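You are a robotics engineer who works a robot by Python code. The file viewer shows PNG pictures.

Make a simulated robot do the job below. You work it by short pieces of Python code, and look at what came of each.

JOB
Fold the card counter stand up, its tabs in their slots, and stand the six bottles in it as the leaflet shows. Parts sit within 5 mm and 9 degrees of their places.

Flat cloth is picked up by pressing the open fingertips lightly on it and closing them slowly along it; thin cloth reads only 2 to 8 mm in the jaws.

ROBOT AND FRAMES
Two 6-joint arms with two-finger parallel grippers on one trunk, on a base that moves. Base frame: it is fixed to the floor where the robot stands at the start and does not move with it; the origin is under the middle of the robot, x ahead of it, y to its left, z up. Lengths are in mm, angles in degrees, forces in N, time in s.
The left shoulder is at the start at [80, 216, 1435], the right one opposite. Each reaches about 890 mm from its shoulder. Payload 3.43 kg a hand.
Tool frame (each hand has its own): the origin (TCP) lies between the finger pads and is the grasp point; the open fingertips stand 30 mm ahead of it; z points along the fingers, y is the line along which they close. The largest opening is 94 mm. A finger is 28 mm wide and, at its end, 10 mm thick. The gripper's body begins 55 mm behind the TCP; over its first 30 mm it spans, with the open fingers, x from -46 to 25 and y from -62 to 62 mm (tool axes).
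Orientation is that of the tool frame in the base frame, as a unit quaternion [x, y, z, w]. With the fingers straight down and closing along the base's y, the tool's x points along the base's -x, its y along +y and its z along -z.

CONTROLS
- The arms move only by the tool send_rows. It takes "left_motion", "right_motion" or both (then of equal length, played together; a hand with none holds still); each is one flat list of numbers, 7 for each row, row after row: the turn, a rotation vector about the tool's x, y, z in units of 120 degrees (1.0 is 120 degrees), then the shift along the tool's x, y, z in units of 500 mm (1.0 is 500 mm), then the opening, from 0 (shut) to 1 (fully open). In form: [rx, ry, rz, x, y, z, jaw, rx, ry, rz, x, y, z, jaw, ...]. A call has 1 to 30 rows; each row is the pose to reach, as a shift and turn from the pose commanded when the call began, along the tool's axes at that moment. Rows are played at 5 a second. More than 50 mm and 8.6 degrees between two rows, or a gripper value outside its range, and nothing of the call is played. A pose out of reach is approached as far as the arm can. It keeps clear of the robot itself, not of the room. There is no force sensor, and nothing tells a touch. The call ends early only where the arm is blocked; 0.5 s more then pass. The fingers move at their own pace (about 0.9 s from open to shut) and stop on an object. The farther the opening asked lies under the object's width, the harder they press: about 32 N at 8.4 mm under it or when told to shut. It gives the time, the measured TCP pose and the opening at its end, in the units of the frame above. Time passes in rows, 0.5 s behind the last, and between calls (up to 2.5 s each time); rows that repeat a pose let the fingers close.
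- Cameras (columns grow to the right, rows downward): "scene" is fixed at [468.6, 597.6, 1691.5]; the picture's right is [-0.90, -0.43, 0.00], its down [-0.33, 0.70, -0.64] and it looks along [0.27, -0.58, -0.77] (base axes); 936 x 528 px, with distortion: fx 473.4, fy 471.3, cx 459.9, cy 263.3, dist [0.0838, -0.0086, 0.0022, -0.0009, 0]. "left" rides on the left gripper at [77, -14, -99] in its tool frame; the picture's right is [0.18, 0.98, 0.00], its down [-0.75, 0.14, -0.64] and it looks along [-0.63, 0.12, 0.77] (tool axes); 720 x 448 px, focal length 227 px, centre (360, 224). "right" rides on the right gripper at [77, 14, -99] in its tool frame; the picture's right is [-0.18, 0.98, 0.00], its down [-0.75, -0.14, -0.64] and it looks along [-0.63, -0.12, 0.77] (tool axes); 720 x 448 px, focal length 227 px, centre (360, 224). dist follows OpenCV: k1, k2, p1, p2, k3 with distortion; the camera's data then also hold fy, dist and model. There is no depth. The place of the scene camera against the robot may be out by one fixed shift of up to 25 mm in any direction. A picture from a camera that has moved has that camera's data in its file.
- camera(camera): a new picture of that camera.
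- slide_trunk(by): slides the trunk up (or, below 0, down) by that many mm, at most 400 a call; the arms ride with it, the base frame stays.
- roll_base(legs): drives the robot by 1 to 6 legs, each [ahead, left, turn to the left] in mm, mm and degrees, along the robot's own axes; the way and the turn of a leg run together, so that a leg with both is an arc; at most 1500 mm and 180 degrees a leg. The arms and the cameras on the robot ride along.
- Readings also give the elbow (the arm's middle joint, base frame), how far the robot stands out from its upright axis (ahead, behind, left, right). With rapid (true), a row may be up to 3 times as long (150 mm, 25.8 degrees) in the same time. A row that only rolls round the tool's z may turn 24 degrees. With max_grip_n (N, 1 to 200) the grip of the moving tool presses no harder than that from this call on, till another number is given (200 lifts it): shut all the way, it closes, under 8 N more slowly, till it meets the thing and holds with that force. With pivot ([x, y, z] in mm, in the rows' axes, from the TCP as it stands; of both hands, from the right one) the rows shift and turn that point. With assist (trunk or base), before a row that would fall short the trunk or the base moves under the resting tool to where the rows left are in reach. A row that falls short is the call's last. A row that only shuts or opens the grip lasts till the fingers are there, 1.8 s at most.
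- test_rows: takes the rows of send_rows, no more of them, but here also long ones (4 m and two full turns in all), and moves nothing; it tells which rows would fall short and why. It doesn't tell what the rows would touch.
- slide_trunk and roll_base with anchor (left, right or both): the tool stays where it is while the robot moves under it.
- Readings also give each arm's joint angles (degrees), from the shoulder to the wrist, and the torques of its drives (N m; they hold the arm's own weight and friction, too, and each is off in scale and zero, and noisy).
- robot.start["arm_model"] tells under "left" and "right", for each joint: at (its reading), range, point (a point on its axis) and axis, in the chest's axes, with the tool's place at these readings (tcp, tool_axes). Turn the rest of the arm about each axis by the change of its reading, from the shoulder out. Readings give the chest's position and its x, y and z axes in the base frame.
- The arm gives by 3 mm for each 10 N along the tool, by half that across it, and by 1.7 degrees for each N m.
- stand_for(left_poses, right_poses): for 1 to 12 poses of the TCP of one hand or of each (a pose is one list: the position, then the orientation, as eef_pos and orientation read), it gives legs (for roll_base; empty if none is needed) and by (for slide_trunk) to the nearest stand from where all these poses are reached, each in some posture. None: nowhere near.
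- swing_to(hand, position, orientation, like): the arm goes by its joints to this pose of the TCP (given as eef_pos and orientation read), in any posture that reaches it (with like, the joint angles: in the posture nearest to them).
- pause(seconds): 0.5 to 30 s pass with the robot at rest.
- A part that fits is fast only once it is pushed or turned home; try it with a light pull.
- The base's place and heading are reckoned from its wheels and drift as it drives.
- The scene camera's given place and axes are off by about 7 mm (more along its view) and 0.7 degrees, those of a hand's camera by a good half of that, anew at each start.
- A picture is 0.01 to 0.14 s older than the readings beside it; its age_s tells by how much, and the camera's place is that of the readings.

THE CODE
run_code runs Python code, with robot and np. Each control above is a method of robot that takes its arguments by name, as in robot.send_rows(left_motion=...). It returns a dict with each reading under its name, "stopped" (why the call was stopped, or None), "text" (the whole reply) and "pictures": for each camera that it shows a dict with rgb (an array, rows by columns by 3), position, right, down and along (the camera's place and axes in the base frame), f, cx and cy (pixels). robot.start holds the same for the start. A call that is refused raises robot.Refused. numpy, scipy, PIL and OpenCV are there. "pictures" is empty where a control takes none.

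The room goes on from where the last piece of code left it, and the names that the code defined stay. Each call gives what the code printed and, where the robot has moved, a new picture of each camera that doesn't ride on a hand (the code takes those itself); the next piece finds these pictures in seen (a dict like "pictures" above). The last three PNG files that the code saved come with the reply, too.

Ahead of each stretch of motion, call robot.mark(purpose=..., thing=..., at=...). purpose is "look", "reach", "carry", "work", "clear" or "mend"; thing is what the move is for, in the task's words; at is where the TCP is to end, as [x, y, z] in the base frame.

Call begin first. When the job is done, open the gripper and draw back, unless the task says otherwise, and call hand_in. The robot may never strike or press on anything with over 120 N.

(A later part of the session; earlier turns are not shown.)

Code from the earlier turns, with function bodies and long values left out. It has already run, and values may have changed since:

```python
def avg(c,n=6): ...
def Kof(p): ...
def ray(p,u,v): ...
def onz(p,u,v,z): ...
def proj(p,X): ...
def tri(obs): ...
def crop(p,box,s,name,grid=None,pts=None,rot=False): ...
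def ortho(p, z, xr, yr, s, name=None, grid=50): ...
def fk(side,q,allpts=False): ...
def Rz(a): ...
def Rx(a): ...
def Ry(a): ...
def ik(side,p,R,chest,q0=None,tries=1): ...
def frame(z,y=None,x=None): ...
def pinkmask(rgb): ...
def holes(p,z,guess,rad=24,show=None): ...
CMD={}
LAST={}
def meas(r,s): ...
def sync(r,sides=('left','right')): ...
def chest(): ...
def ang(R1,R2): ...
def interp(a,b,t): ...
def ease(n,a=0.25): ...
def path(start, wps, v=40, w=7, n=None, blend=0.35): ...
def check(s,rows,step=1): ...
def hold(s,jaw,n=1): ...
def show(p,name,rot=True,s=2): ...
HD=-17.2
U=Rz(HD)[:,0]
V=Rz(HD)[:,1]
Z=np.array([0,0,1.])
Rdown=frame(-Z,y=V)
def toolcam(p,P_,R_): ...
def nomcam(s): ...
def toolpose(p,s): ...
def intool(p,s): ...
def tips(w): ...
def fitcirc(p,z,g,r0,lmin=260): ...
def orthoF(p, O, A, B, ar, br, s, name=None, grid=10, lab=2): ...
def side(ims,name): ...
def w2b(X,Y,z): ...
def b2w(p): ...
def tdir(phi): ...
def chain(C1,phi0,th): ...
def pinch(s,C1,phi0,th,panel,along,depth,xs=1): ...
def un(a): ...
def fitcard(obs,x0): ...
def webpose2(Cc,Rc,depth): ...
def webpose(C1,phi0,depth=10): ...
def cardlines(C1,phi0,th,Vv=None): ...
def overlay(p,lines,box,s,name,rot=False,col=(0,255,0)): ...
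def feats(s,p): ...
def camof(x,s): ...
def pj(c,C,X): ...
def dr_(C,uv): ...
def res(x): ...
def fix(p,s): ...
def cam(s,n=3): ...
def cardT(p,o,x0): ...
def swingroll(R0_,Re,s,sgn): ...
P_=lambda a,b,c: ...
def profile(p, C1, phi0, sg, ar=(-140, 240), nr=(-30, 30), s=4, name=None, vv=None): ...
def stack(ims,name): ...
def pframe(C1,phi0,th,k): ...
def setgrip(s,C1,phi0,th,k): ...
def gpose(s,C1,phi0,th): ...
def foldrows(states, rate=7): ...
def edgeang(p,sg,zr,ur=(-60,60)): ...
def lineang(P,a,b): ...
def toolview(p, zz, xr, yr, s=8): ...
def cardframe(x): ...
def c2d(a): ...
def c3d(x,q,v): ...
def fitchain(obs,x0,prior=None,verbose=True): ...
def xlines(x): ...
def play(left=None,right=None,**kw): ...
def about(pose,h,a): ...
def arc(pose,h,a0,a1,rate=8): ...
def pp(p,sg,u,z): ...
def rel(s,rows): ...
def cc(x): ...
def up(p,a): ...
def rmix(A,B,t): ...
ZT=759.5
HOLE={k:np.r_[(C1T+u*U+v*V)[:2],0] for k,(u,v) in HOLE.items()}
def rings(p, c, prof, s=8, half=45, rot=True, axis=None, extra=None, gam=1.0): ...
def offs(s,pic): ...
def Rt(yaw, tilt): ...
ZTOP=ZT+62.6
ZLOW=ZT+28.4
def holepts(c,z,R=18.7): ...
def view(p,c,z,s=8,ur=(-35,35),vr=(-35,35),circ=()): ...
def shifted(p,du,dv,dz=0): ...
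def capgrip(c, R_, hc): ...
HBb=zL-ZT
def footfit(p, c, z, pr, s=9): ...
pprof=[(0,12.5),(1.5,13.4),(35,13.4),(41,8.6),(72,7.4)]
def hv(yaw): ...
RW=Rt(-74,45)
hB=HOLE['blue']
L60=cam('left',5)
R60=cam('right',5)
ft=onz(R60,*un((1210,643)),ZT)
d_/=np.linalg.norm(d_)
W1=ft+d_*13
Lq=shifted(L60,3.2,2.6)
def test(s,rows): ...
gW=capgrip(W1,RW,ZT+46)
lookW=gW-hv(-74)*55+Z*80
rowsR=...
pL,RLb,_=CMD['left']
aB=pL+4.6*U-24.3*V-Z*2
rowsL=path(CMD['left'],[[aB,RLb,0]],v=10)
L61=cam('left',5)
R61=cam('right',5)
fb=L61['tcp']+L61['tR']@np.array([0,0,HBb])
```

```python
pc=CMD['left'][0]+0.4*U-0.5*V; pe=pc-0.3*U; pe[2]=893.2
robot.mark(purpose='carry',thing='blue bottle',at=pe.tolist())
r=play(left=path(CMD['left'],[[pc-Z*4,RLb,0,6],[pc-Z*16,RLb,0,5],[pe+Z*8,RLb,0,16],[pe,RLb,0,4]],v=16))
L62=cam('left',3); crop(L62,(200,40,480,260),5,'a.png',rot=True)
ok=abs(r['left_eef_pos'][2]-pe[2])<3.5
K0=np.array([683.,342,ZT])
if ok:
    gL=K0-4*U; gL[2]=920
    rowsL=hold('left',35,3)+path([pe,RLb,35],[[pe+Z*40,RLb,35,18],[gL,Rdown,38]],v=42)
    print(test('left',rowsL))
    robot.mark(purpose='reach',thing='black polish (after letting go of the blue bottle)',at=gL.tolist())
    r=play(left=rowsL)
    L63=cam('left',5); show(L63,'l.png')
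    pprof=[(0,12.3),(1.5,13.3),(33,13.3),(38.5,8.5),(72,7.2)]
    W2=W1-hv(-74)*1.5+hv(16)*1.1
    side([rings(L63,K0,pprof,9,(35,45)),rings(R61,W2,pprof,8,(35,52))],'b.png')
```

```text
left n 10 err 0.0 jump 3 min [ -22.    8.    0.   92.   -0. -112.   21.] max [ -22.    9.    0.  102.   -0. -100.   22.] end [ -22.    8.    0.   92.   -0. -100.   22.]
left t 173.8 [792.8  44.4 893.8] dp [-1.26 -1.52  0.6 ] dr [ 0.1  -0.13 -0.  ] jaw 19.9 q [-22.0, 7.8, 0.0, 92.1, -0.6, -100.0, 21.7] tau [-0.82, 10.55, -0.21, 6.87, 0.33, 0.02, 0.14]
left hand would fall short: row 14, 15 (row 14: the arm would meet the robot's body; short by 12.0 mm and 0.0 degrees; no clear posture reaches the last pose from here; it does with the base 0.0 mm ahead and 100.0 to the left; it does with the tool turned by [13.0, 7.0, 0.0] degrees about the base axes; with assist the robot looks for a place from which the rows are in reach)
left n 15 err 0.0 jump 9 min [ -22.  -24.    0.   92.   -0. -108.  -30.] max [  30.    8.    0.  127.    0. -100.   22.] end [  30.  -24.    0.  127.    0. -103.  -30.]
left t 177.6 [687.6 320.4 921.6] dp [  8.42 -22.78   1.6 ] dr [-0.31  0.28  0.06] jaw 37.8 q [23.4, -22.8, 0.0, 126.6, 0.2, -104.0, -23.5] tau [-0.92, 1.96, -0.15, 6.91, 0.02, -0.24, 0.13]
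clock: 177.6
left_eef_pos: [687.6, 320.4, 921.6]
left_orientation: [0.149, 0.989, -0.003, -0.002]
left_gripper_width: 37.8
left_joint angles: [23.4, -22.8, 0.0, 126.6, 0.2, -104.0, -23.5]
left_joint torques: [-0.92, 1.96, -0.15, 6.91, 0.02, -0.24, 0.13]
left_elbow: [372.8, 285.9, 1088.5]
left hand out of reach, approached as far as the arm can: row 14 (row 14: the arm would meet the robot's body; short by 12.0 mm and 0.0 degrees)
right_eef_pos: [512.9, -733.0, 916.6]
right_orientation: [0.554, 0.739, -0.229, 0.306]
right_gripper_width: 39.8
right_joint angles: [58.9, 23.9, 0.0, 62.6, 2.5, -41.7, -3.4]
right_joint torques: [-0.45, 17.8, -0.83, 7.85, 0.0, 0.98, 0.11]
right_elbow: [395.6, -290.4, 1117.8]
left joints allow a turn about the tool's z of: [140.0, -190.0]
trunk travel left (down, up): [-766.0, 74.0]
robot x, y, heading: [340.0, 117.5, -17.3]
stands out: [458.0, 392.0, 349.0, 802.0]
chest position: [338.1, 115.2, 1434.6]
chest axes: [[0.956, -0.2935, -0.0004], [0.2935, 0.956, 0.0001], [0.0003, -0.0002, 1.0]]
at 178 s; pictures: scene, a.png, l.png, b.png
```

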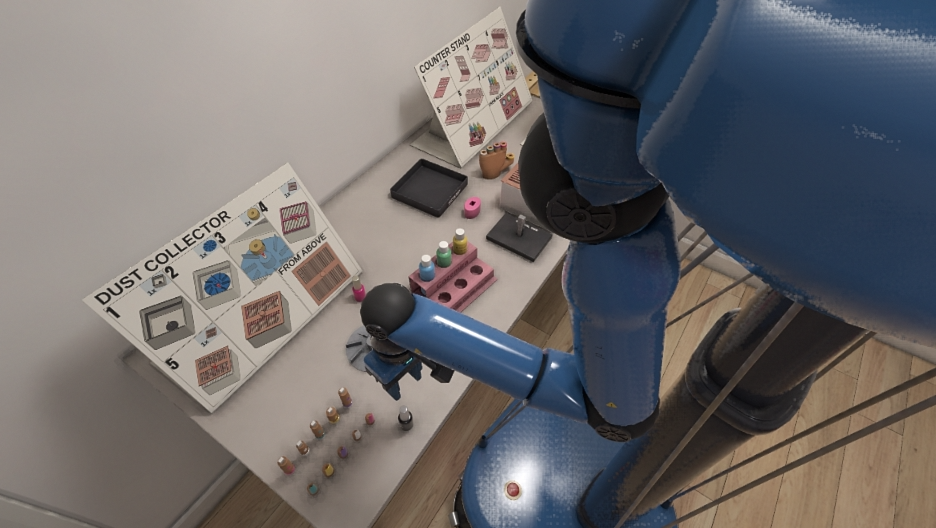

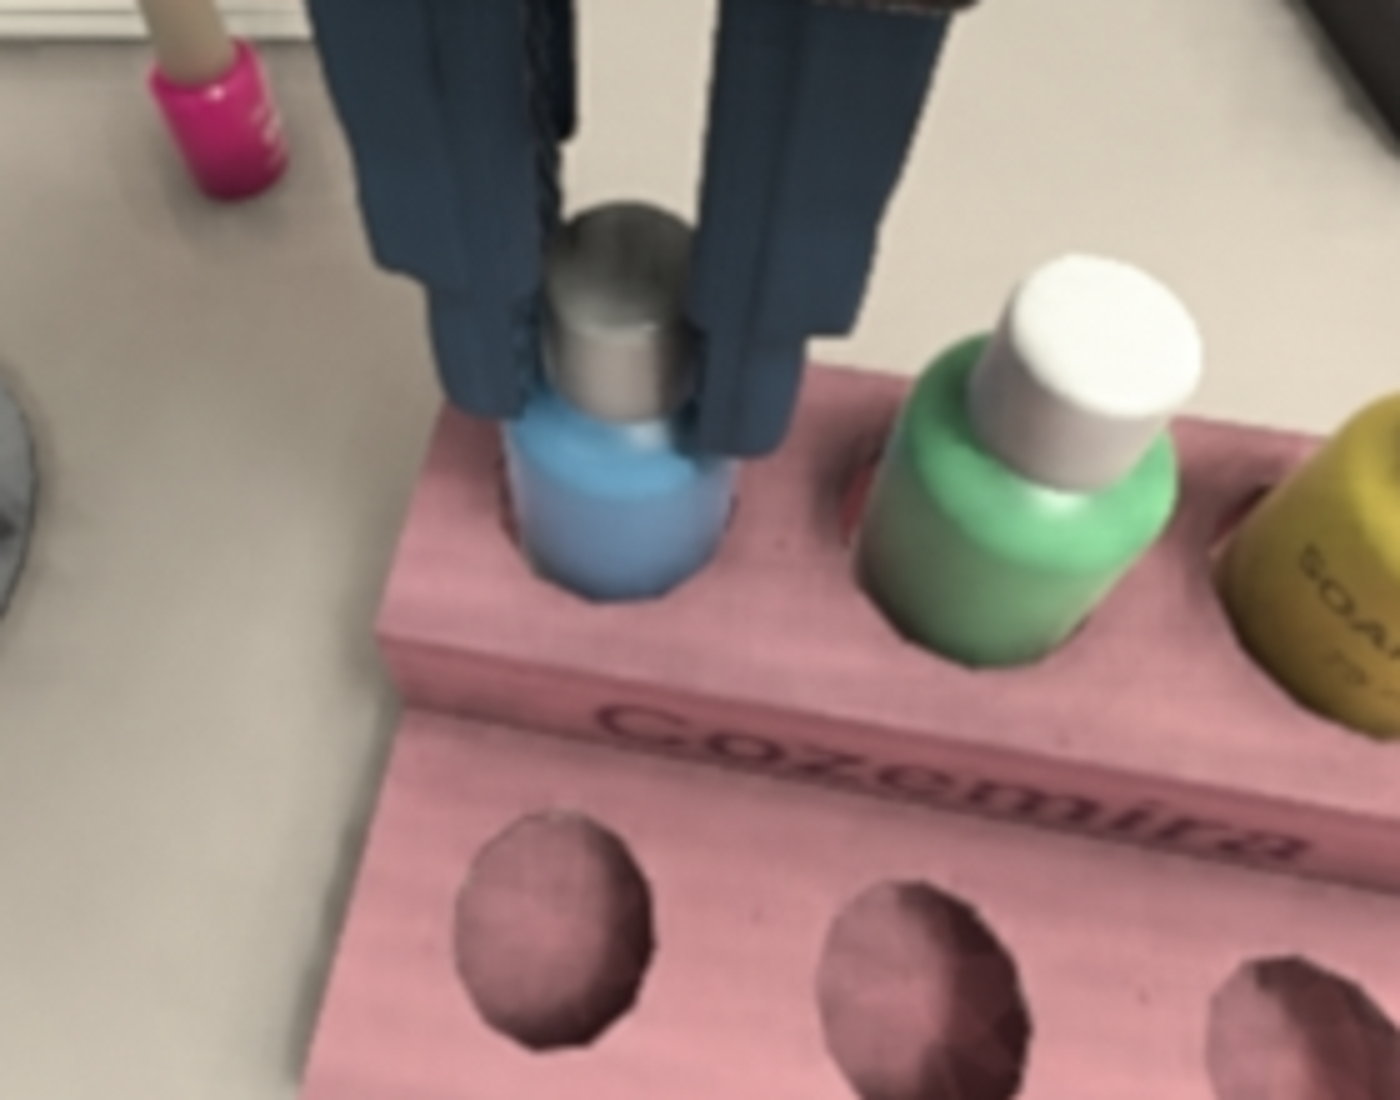

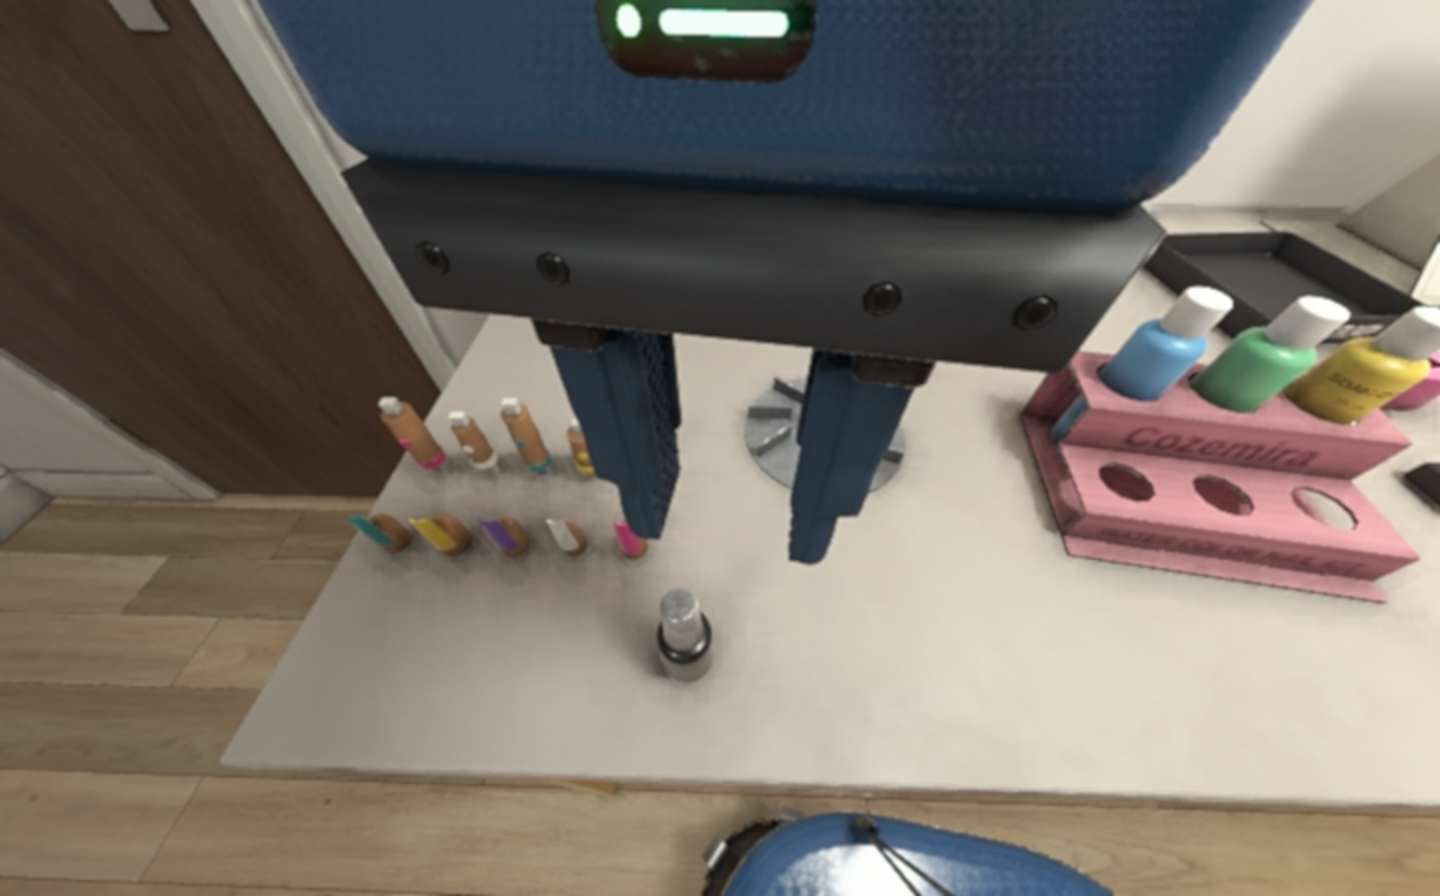

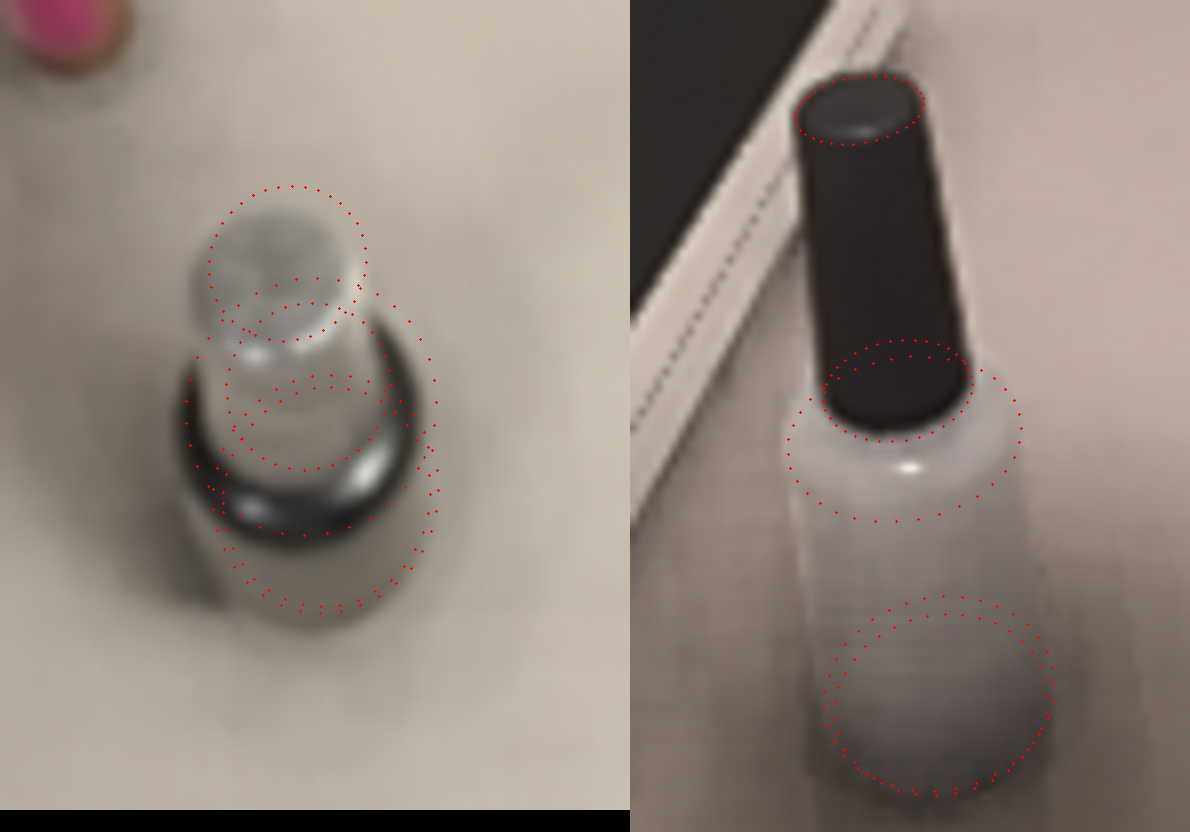

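```python
K1=K0-2.2*U+1.7*V
for tilt in (0,-4,-7,-10):
    for dz in (0,70):
        R_=Rt(HD,tilt); g=np.r_[K1[:2],ZT+54+dz]-R_[:,2]*30
        rows=path(CMD['left'],[[g+Z*30,R_,36],[g,R_,36]],v=20)
        q,e=ik('left',g,R_,chest(),q0=LAST['left_joint angles'])
        print(tilt,dz,q.round(),test('left',rows)[:150] if dz==0 else test('left',path(CMD['left'],[[g,R_,36]],v=20))[:150])
```

```text
0 0 [ 30. -23.   0. 113.   0. -90. -30.] left hand would fall short: row 1, 2, 3, 4, 5, 6 (row 1: the arm would meet the robot's body; short by 6.0 mm and 0.0 degrees; no clear posture reache
0 70 [  30.  -23.    0.  126.    0. -102.  -30.] left hand would fall short: row 1, 2 (row 1: the arm would meet the robot's body; short by 13.0 mm and 0.0 degrees; no clear posture reaches the last 
-4 0 [ 28. -21.   0. 111.  -2. -94. -28.] left hand would fall short: row 1, 2, 3, 4, 5, 6 (row 1: the arm would meet the robot's body; short by 4.0 mm and 0.0 degrees; no clear posture reache
-4 70 [  28.  -21.    0.  124.   -2. -106.  -28.] left hand would fall short: row 1, 2 (row 1: the arm would meet the robot's body; short by 13.0 mm and 2.0 degrees; no clear posture reaches the last 
-7 0 [ 26. -19.   0. 110.  -3. -97. -27.] every row is in reach
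-7 70 [  26.  -19.    0.  122.   -3. -109.  -27.] every row is in reach
-10 0 [  25.  -17.    0.  108.   -4. -100.  -26.] every row is in reach
-10 70 [  25.  -17.    0.  121.   -5. -112.  -27.] every row is in reach
at 178 s; pictures: scene
```

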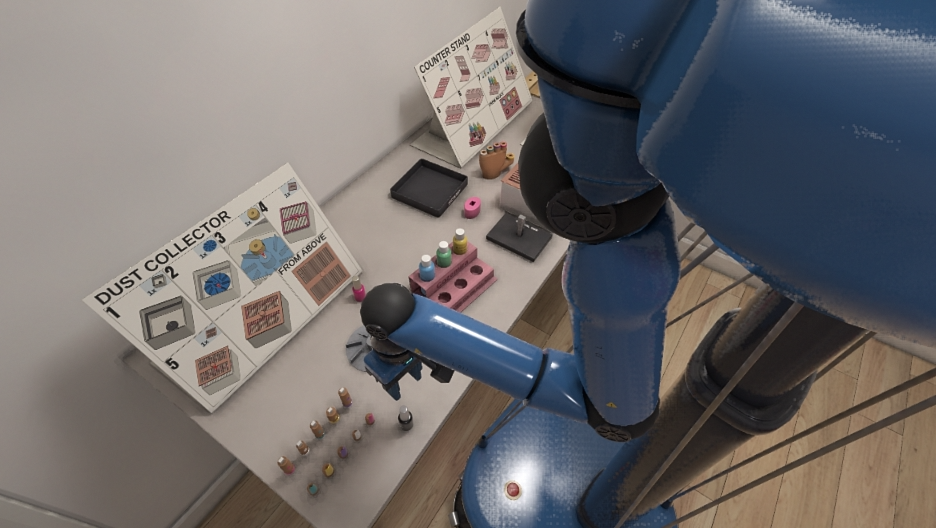

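```python
_play2=play
def play(left=None,right=None,**kw):
    for s,x in (('left',left),('right',right)):
        if x and 1<len(x)<=30:
            t=test(s,x); assert 'every row is in reach' in t,t
    return _play2(left=left,right=right,**kw)
RK=Rt(HD,-7.5); gK=np.r_[K1[:2],ZT+55]-RK[:,2]*30
oL=offs('left',L63); print(oL)
robot.mark(purpose='reach',thing='black polish',at=gK.tolist())
r=play(left=path(CMD['left'],[[gK+oL+Z*34,RK,36],[gK+oL,RK,32,10]],v=18))
L64=cam('left',4); rings(L64,K1,pprof,7,(55,55)).save('a.png')
print(L64['tR'].T@(np.r_[K1[:2],ZT+58]-L64['tcp']))
```

```text
[ 0.37 -1.13  0.82]
left n 9 err 0.0 jump 3 min [  24.  -22.    0.  110.   -3. -104.  -26.] max [ 26. -19.   0. 126.   0. -98. -24.] end [ 26. -19.   0. 110.  -3. -98. -26.]
left t 180.4 [685.6 343.2 843.8] dp [ 0.08  1.21 -1.27] dr [ 0.09 -0.33  0.02] jaw 32.8 q [26.0, -19.0, 0.0, 109.9, -3.3, -97.3, -26.4] tau [-0.57, 2.51, -0.05, 7.42, -0.02, -0.27, 0.07]
[ 0.36 -0.51 27.93]
at 180 s; pictures: scene, a.png
```

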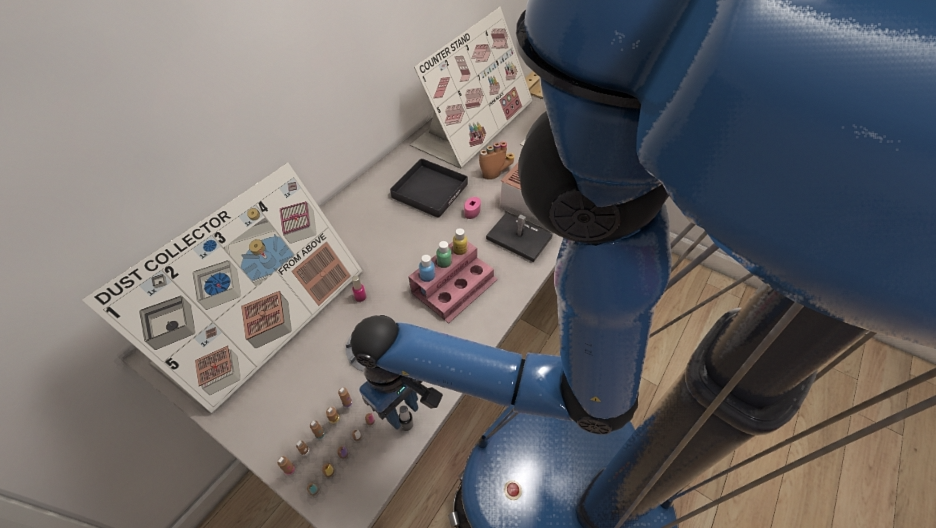

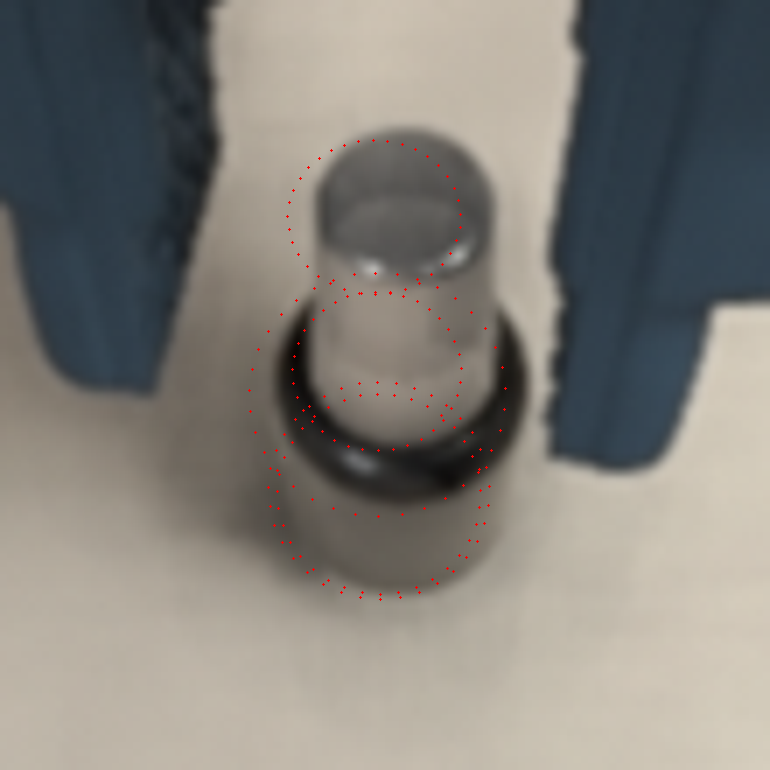

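```python
pc=CMD['left'][0]-2.9*V+0.8*U
r=play(left=[[pc,RK,28]]+[[pc,RK,0]]*4,max_grip_n=28)
L65=cam('left',4)
assert 12<r['left_gripper_width']<19
HBk=0.5*(L65['tcp'][2]+r['left_eef_pos'][2])-ZT
fK=np.r_[0,0,0.]+RK.T@(np.r_[K1[:2]-2.6*V[:2]+1.0*U[:2],ZT]-L65['tcp']); fK[1]=0; print(HBk,fK)
hK=HOLE['black']
aK=hK+1.8*U+1.0*V+Z*(ZLOW+9)-RK@fK
rowsL=path(CMD['left'],[[pc+Z*40+U*14-V*10,RK,0,20],[w2b(345,170,aK[2]+6),RK,0,45],[aK-U*24+V*35+Z*4,RK,0,40],[aK,RK,0,18]],v=45)
robot.mark(purpose='carry',thing='black polish',at=aK.tolist())
r=play(left=rowsL)
L66=cam('left',5); show(L66,'l.png')
fb=L66['tcp']+L66['tR']@fK; print((fb-hK)@U,(fb-hK)@V,fb[2])
stack([view(L66,hK,ZLOW,8,(-35,35),(-35,135),[(0,0,14.9),(0,53.7,14.9),(0,107.4,14.9)]),footfit(L66,fb,fb[2]+1,13.1)],'a.png')
```

```text
left n 5 err 0.0 jump 1 min [ 25. -19.   0. 110.  -3. -98. -25.] max [ 25. -19.   0. 110.  -3. -98. -25.] end [ 25. -19.   0. 110.  -3. -98. -25.]
left t 182.1 [685.4 339.8 844.1] dp [-0.02  0.82 -0.97] dr [ 0.22 -0.23 -0.1 ] jaw 15.4 q [25.1, -19.1, 0.0, 109.9, -3.3, -97.3, -25.6] tau [-0.39, 2.83, -0.04, 6.98, 0.02, -0.29, 0.05]
85.32051213167756 [-7.52  0.   85.79]
left n 15 err 0.0 jump 9 min [ -36.  -19.    0.   84.   -3. -108.  -25.] max [ 25.  12.   0. 116.   4. -99.  36.] end [ -36.   12.    0.   84.    4. -102.   36.]
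left t 185.6 [713.2 -40.  881.6] dp [-0.26  0.47 -1.34] dr [ 0.22 -0.23 -0.1 ] jaw 15.4 q [-36.1, 12.3, 0.0, 83.7, 4.2, -101.9, 36.5] tau [-0.14, 12.58, -0.22, 7.67, 0.13, -0.24, 0.03]
1.378220205045372 3.6018734785682516 796.0109675793597
at 186 s; pictures: scene, l.png, a.png
```

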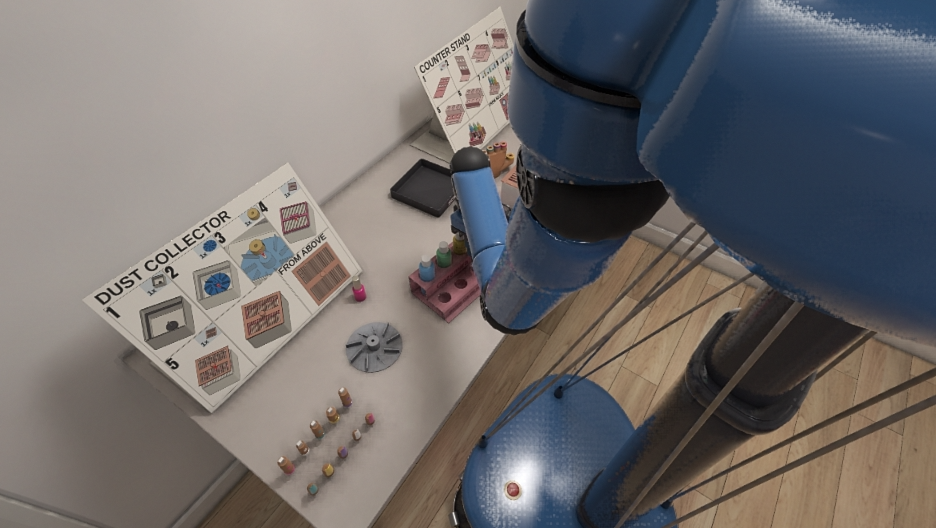

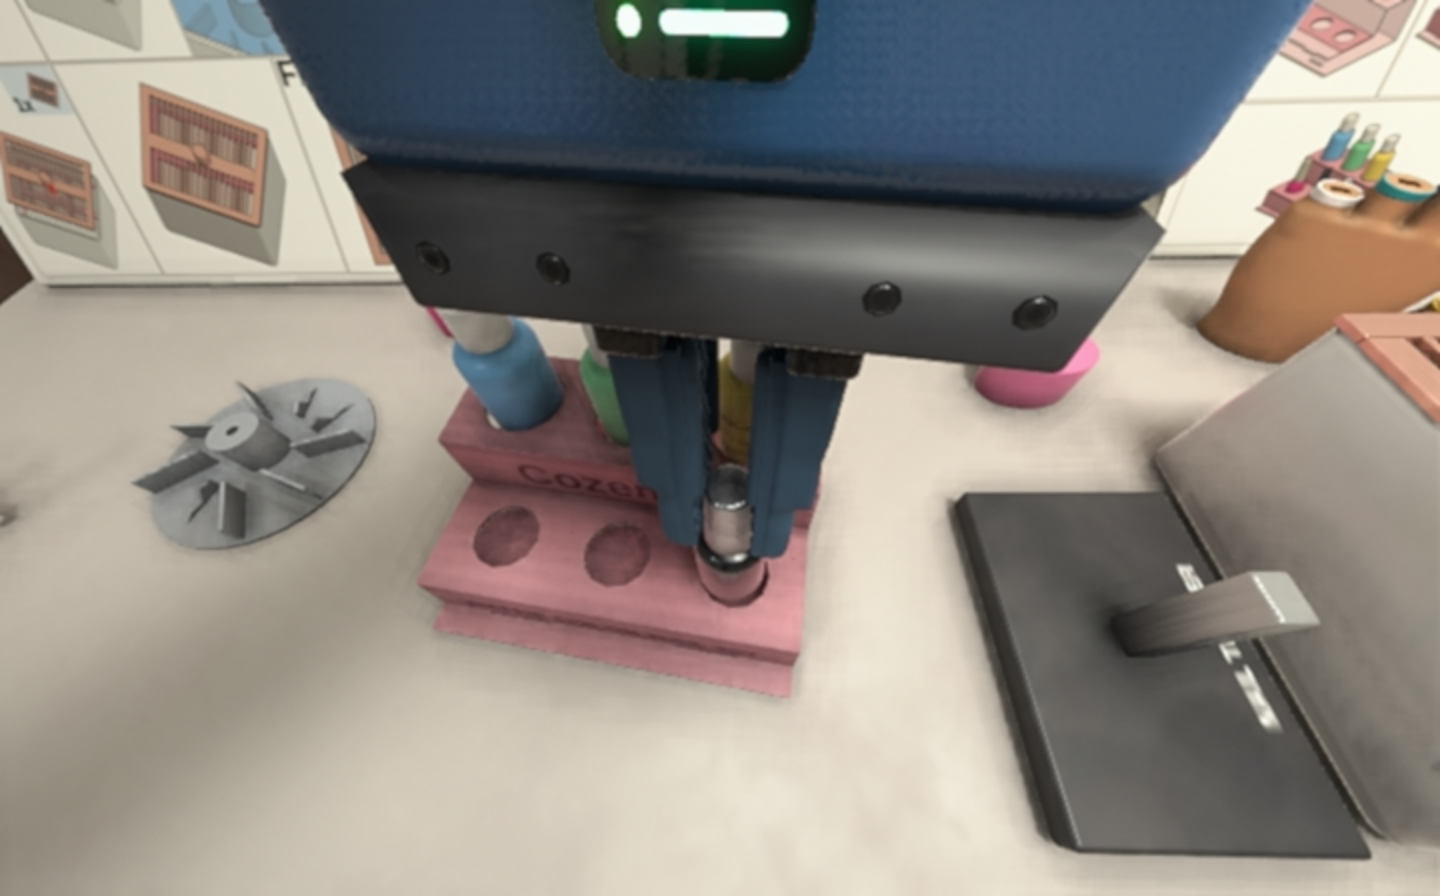

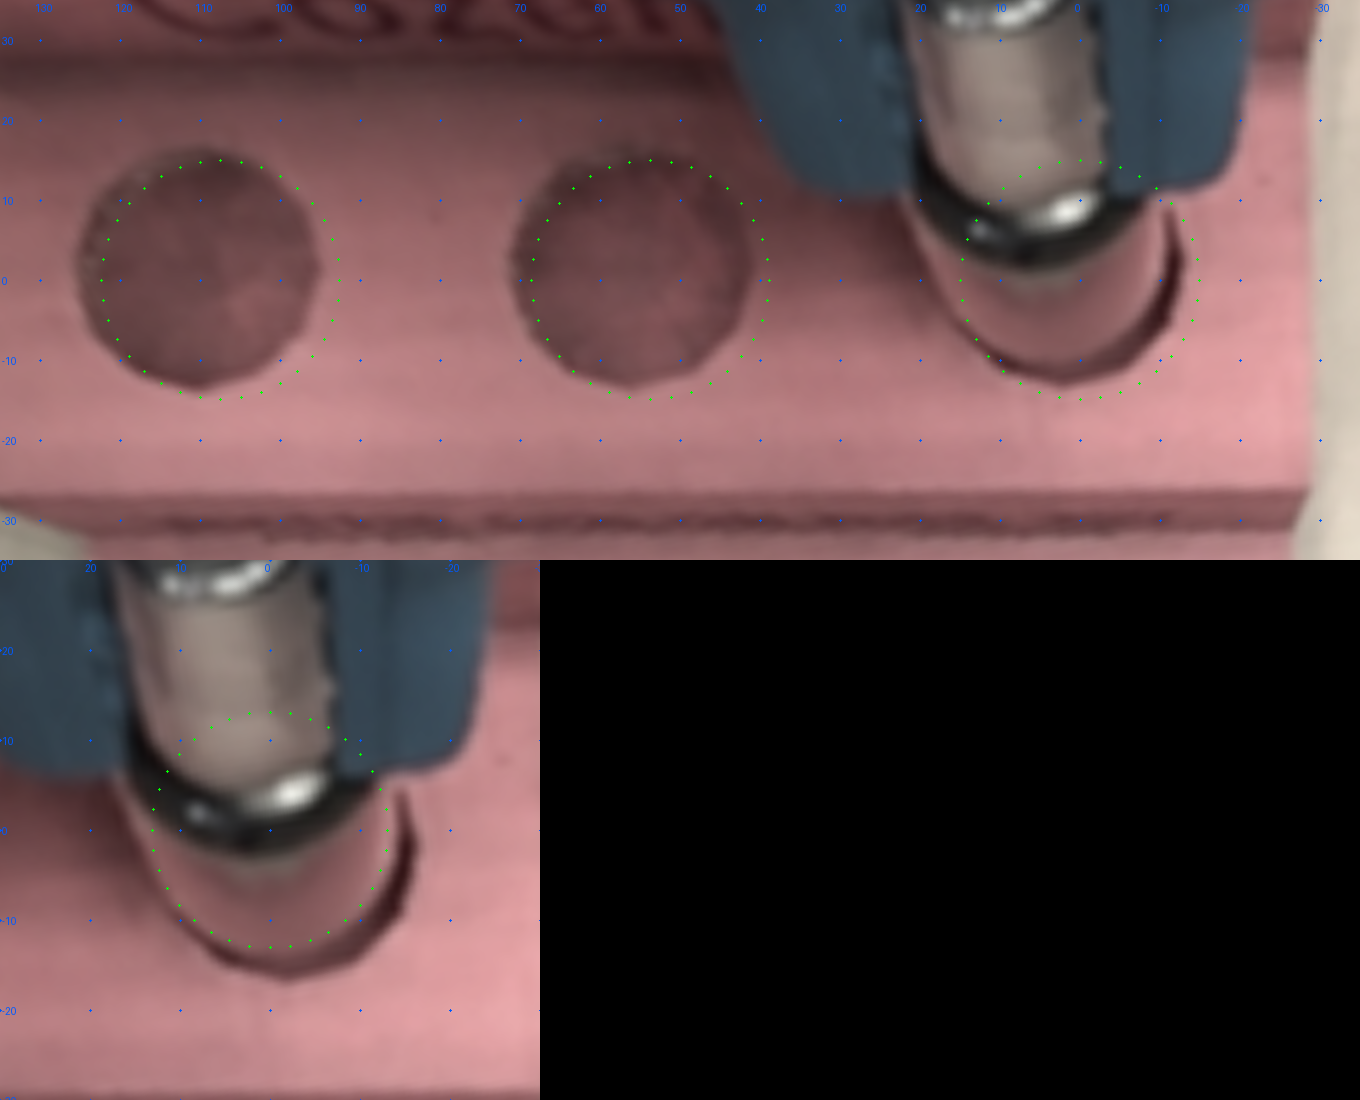

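```python
pc=CMD['left'][0]+0.9*U-1.0*V; pe=pc-0.2*U; pe[2]=847.6
robot.mark(purpose='carry',thing='black polish',at=pe.tolist())
r=play(left=path(CMD['left'],[[pc-Z*4,RK,0,5],[pc-Z*14,RK,0,5],[pe+Z*6,RK,0,10],[pe,RK,0,4]],v=10))
L67=cam('left',3); crop(L67,(220,60,520,270),5,'a.png',rot=True)
ok=abs(r['left_eef_pos'][2]-pe[2])<3.0
P0=np.array([926.,132,ZT]); RP=Rt(HD,8)
if ok:
    gP=np.r_[P0[:2],ZT+55]-RP[:,2]*30; lookP=gP+Z*82-U*6
    rowsL=hold('left',30,3)+path([pe,RK,30],[[pe+Z*36-U*4,RK,30,16],[w2b(400,90,925),Rt(HD,0),34],[w2b(470,165,932),Rt(HD,5),36],[lookP,RP,38,30]],v=40)
    robot.mark(purpose='reach',thing='pink polish (after letting go of the black one)',at=lookP.tolist())
    r=play(left=rowsL)
    L68=cam('left',5); show(L68,'l.png'); rings(L68,P0,pprof,9,(35,45)).save('b.png')
```

```text
left n 8 err 0.0 jump 2 min [ -36.   13.    0.   77.    4. -102.   36.] max [-36.  13.   0.  83.   4. -96.  36.] end [-36.  13.   0.  77.   4. -96.  36.]
left t 187.2 [712.4 -41.4 847.3] dp [-1.43  0.23 -0.3 ] dr [ 0.22 -0.23 -0.1 ] jaw 15.4 q [-36.2, 12.9, 0.0, 76.7, 4.1, -95.6, 36.2] tau [-0.57, 12.22, 0.1, 6.15, 0.02, 0.25, 0.09]
left n 16 err 0.0 jump 7 min [ -36.   -0.    0.   76.   -1. -107.    3.] max [ -4.  14.   0. 107.   4. -95.  36.] end [ -4.  14.   0.  90.  -0. -95.   3.]
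left t 191.3 [916.4 136.  925.9] dp [ 0.12  0.99 -0.31] dr [ 0.16 -0.15 -0.2 ] jaw 37.4 q [-3.7, 13.6, 0.0, 89.9, -0.8, -95.4, 3.2] tau [-1.12, 13.25, -0.04, 7.67, -0.03, 0.16, 0.13]
at 191 s; pictures: scene, a.png, l.png, b.png
```

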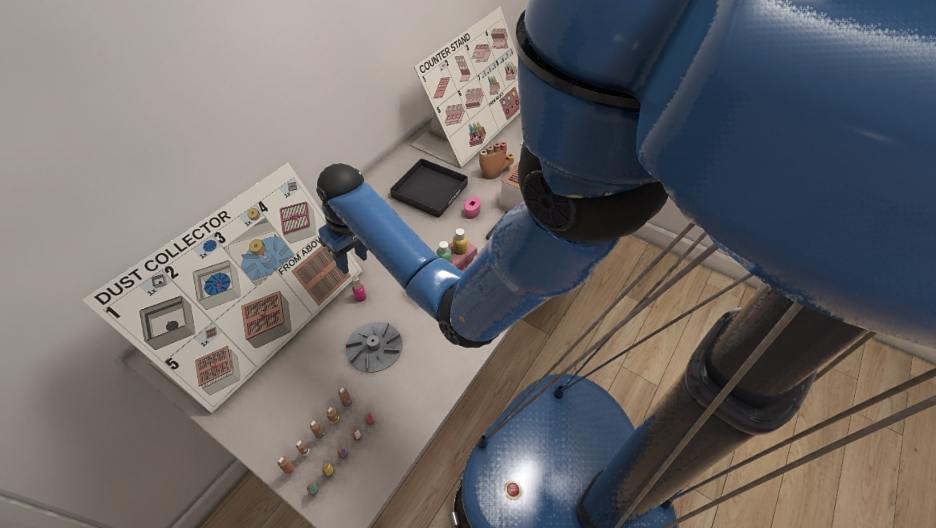

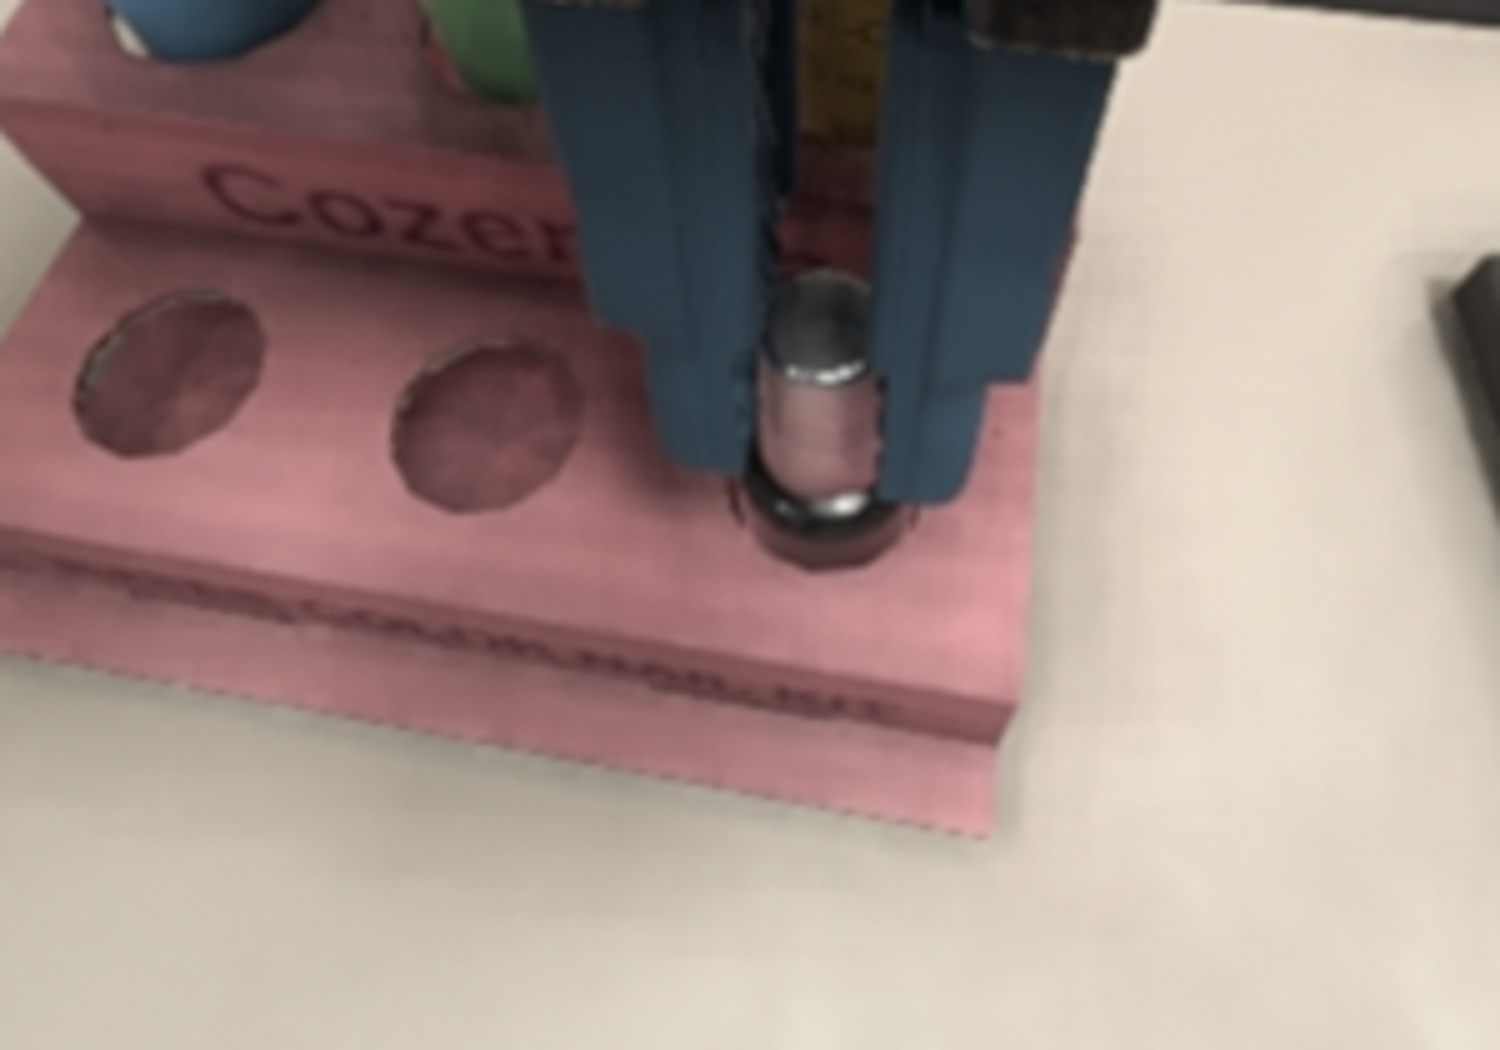

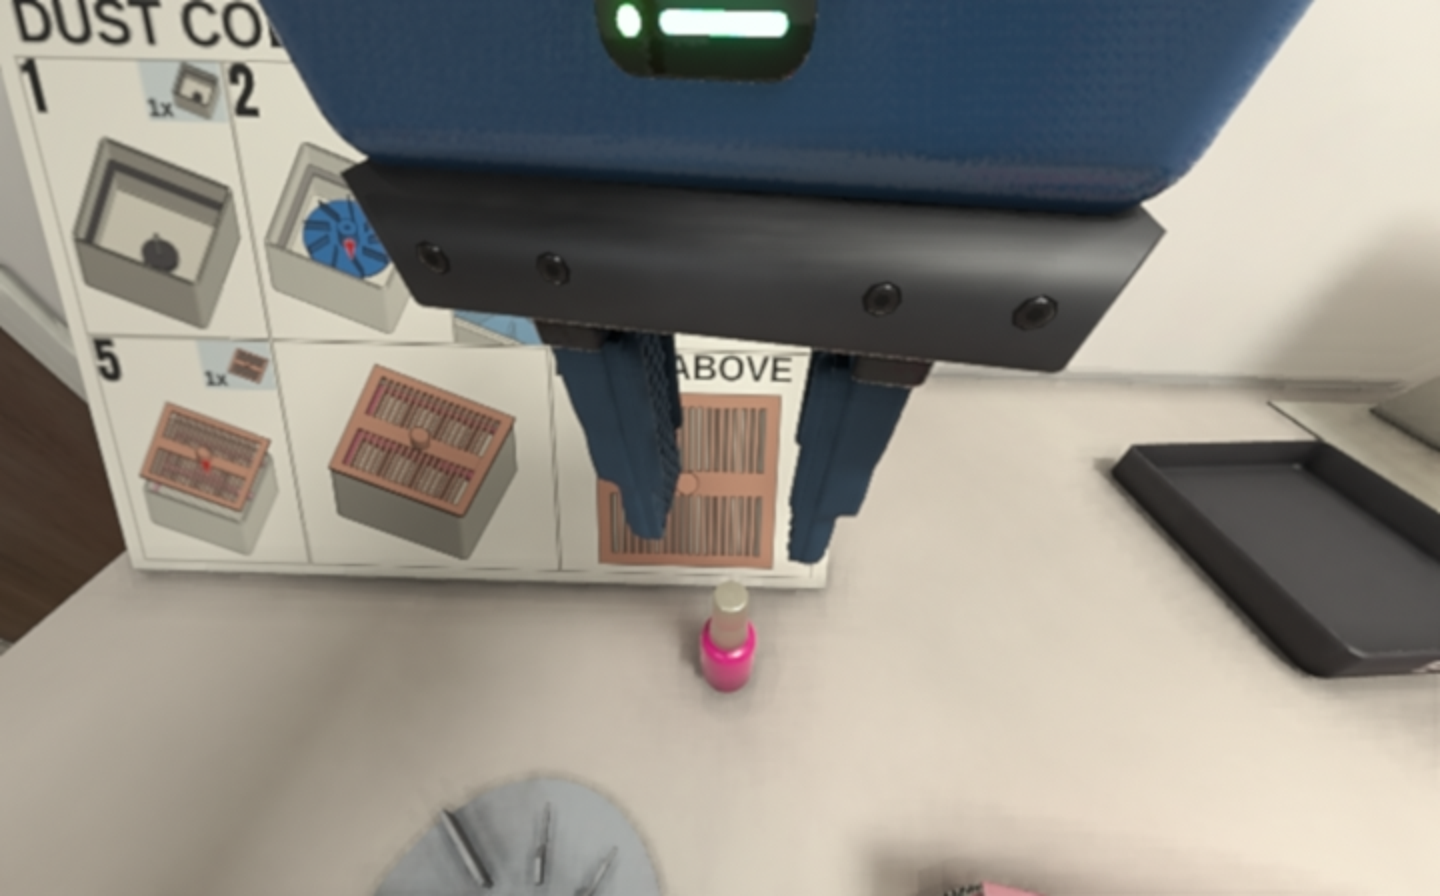

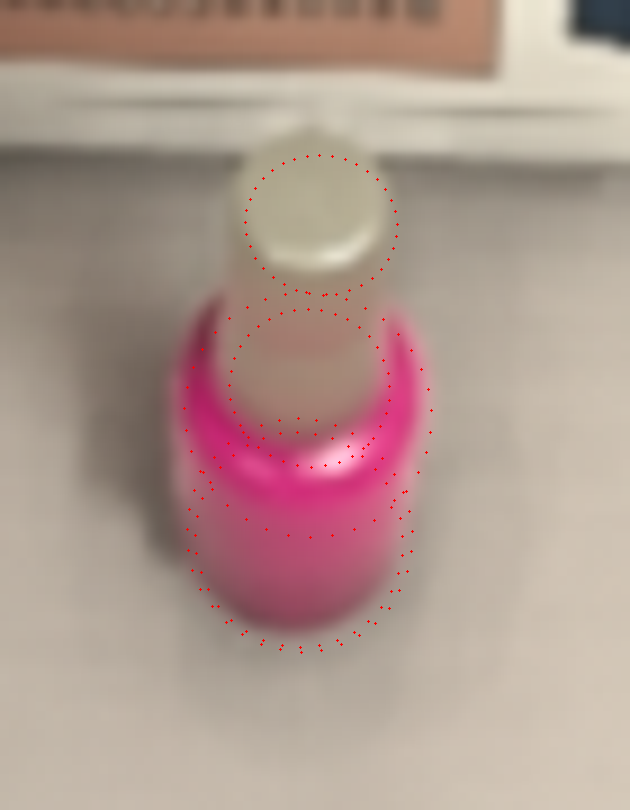

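```python
P1=P0+2.7*U+1.0*V
robot.mark(purpose='reach',thing='white polish and pink polish',at=(CMD['right'][0]-Z*70).tolist())
r=robot.slide_trunk(by=-70); print(r['stopped']); LAST.update(r)
for s in ('left','right'):
    CMD[s][0]=CMD[s][0]-Z*70; print(s,meas(r,s)[0]-CMD[s][0],ang(meas(r,s)[1],CMD[s][1]))
L69=cam('left',5);R69=cam('right',5); show(R69,'r.png')
side([rings(L69,P1,pprof,7,(45,55)),rings(R69,W2,pprof,6,(45,64))],'a.png'); print(LAST['chest position'])
```

```text
None
left [-0.38 -0.31  1.19] 0.35545335082293344
right [ 1.74 -0.23  0.39] 0.30332780959351535
[338.5, 115.8, 1365.3]
at 193 s; pictures: scene, r.png, a.png
```

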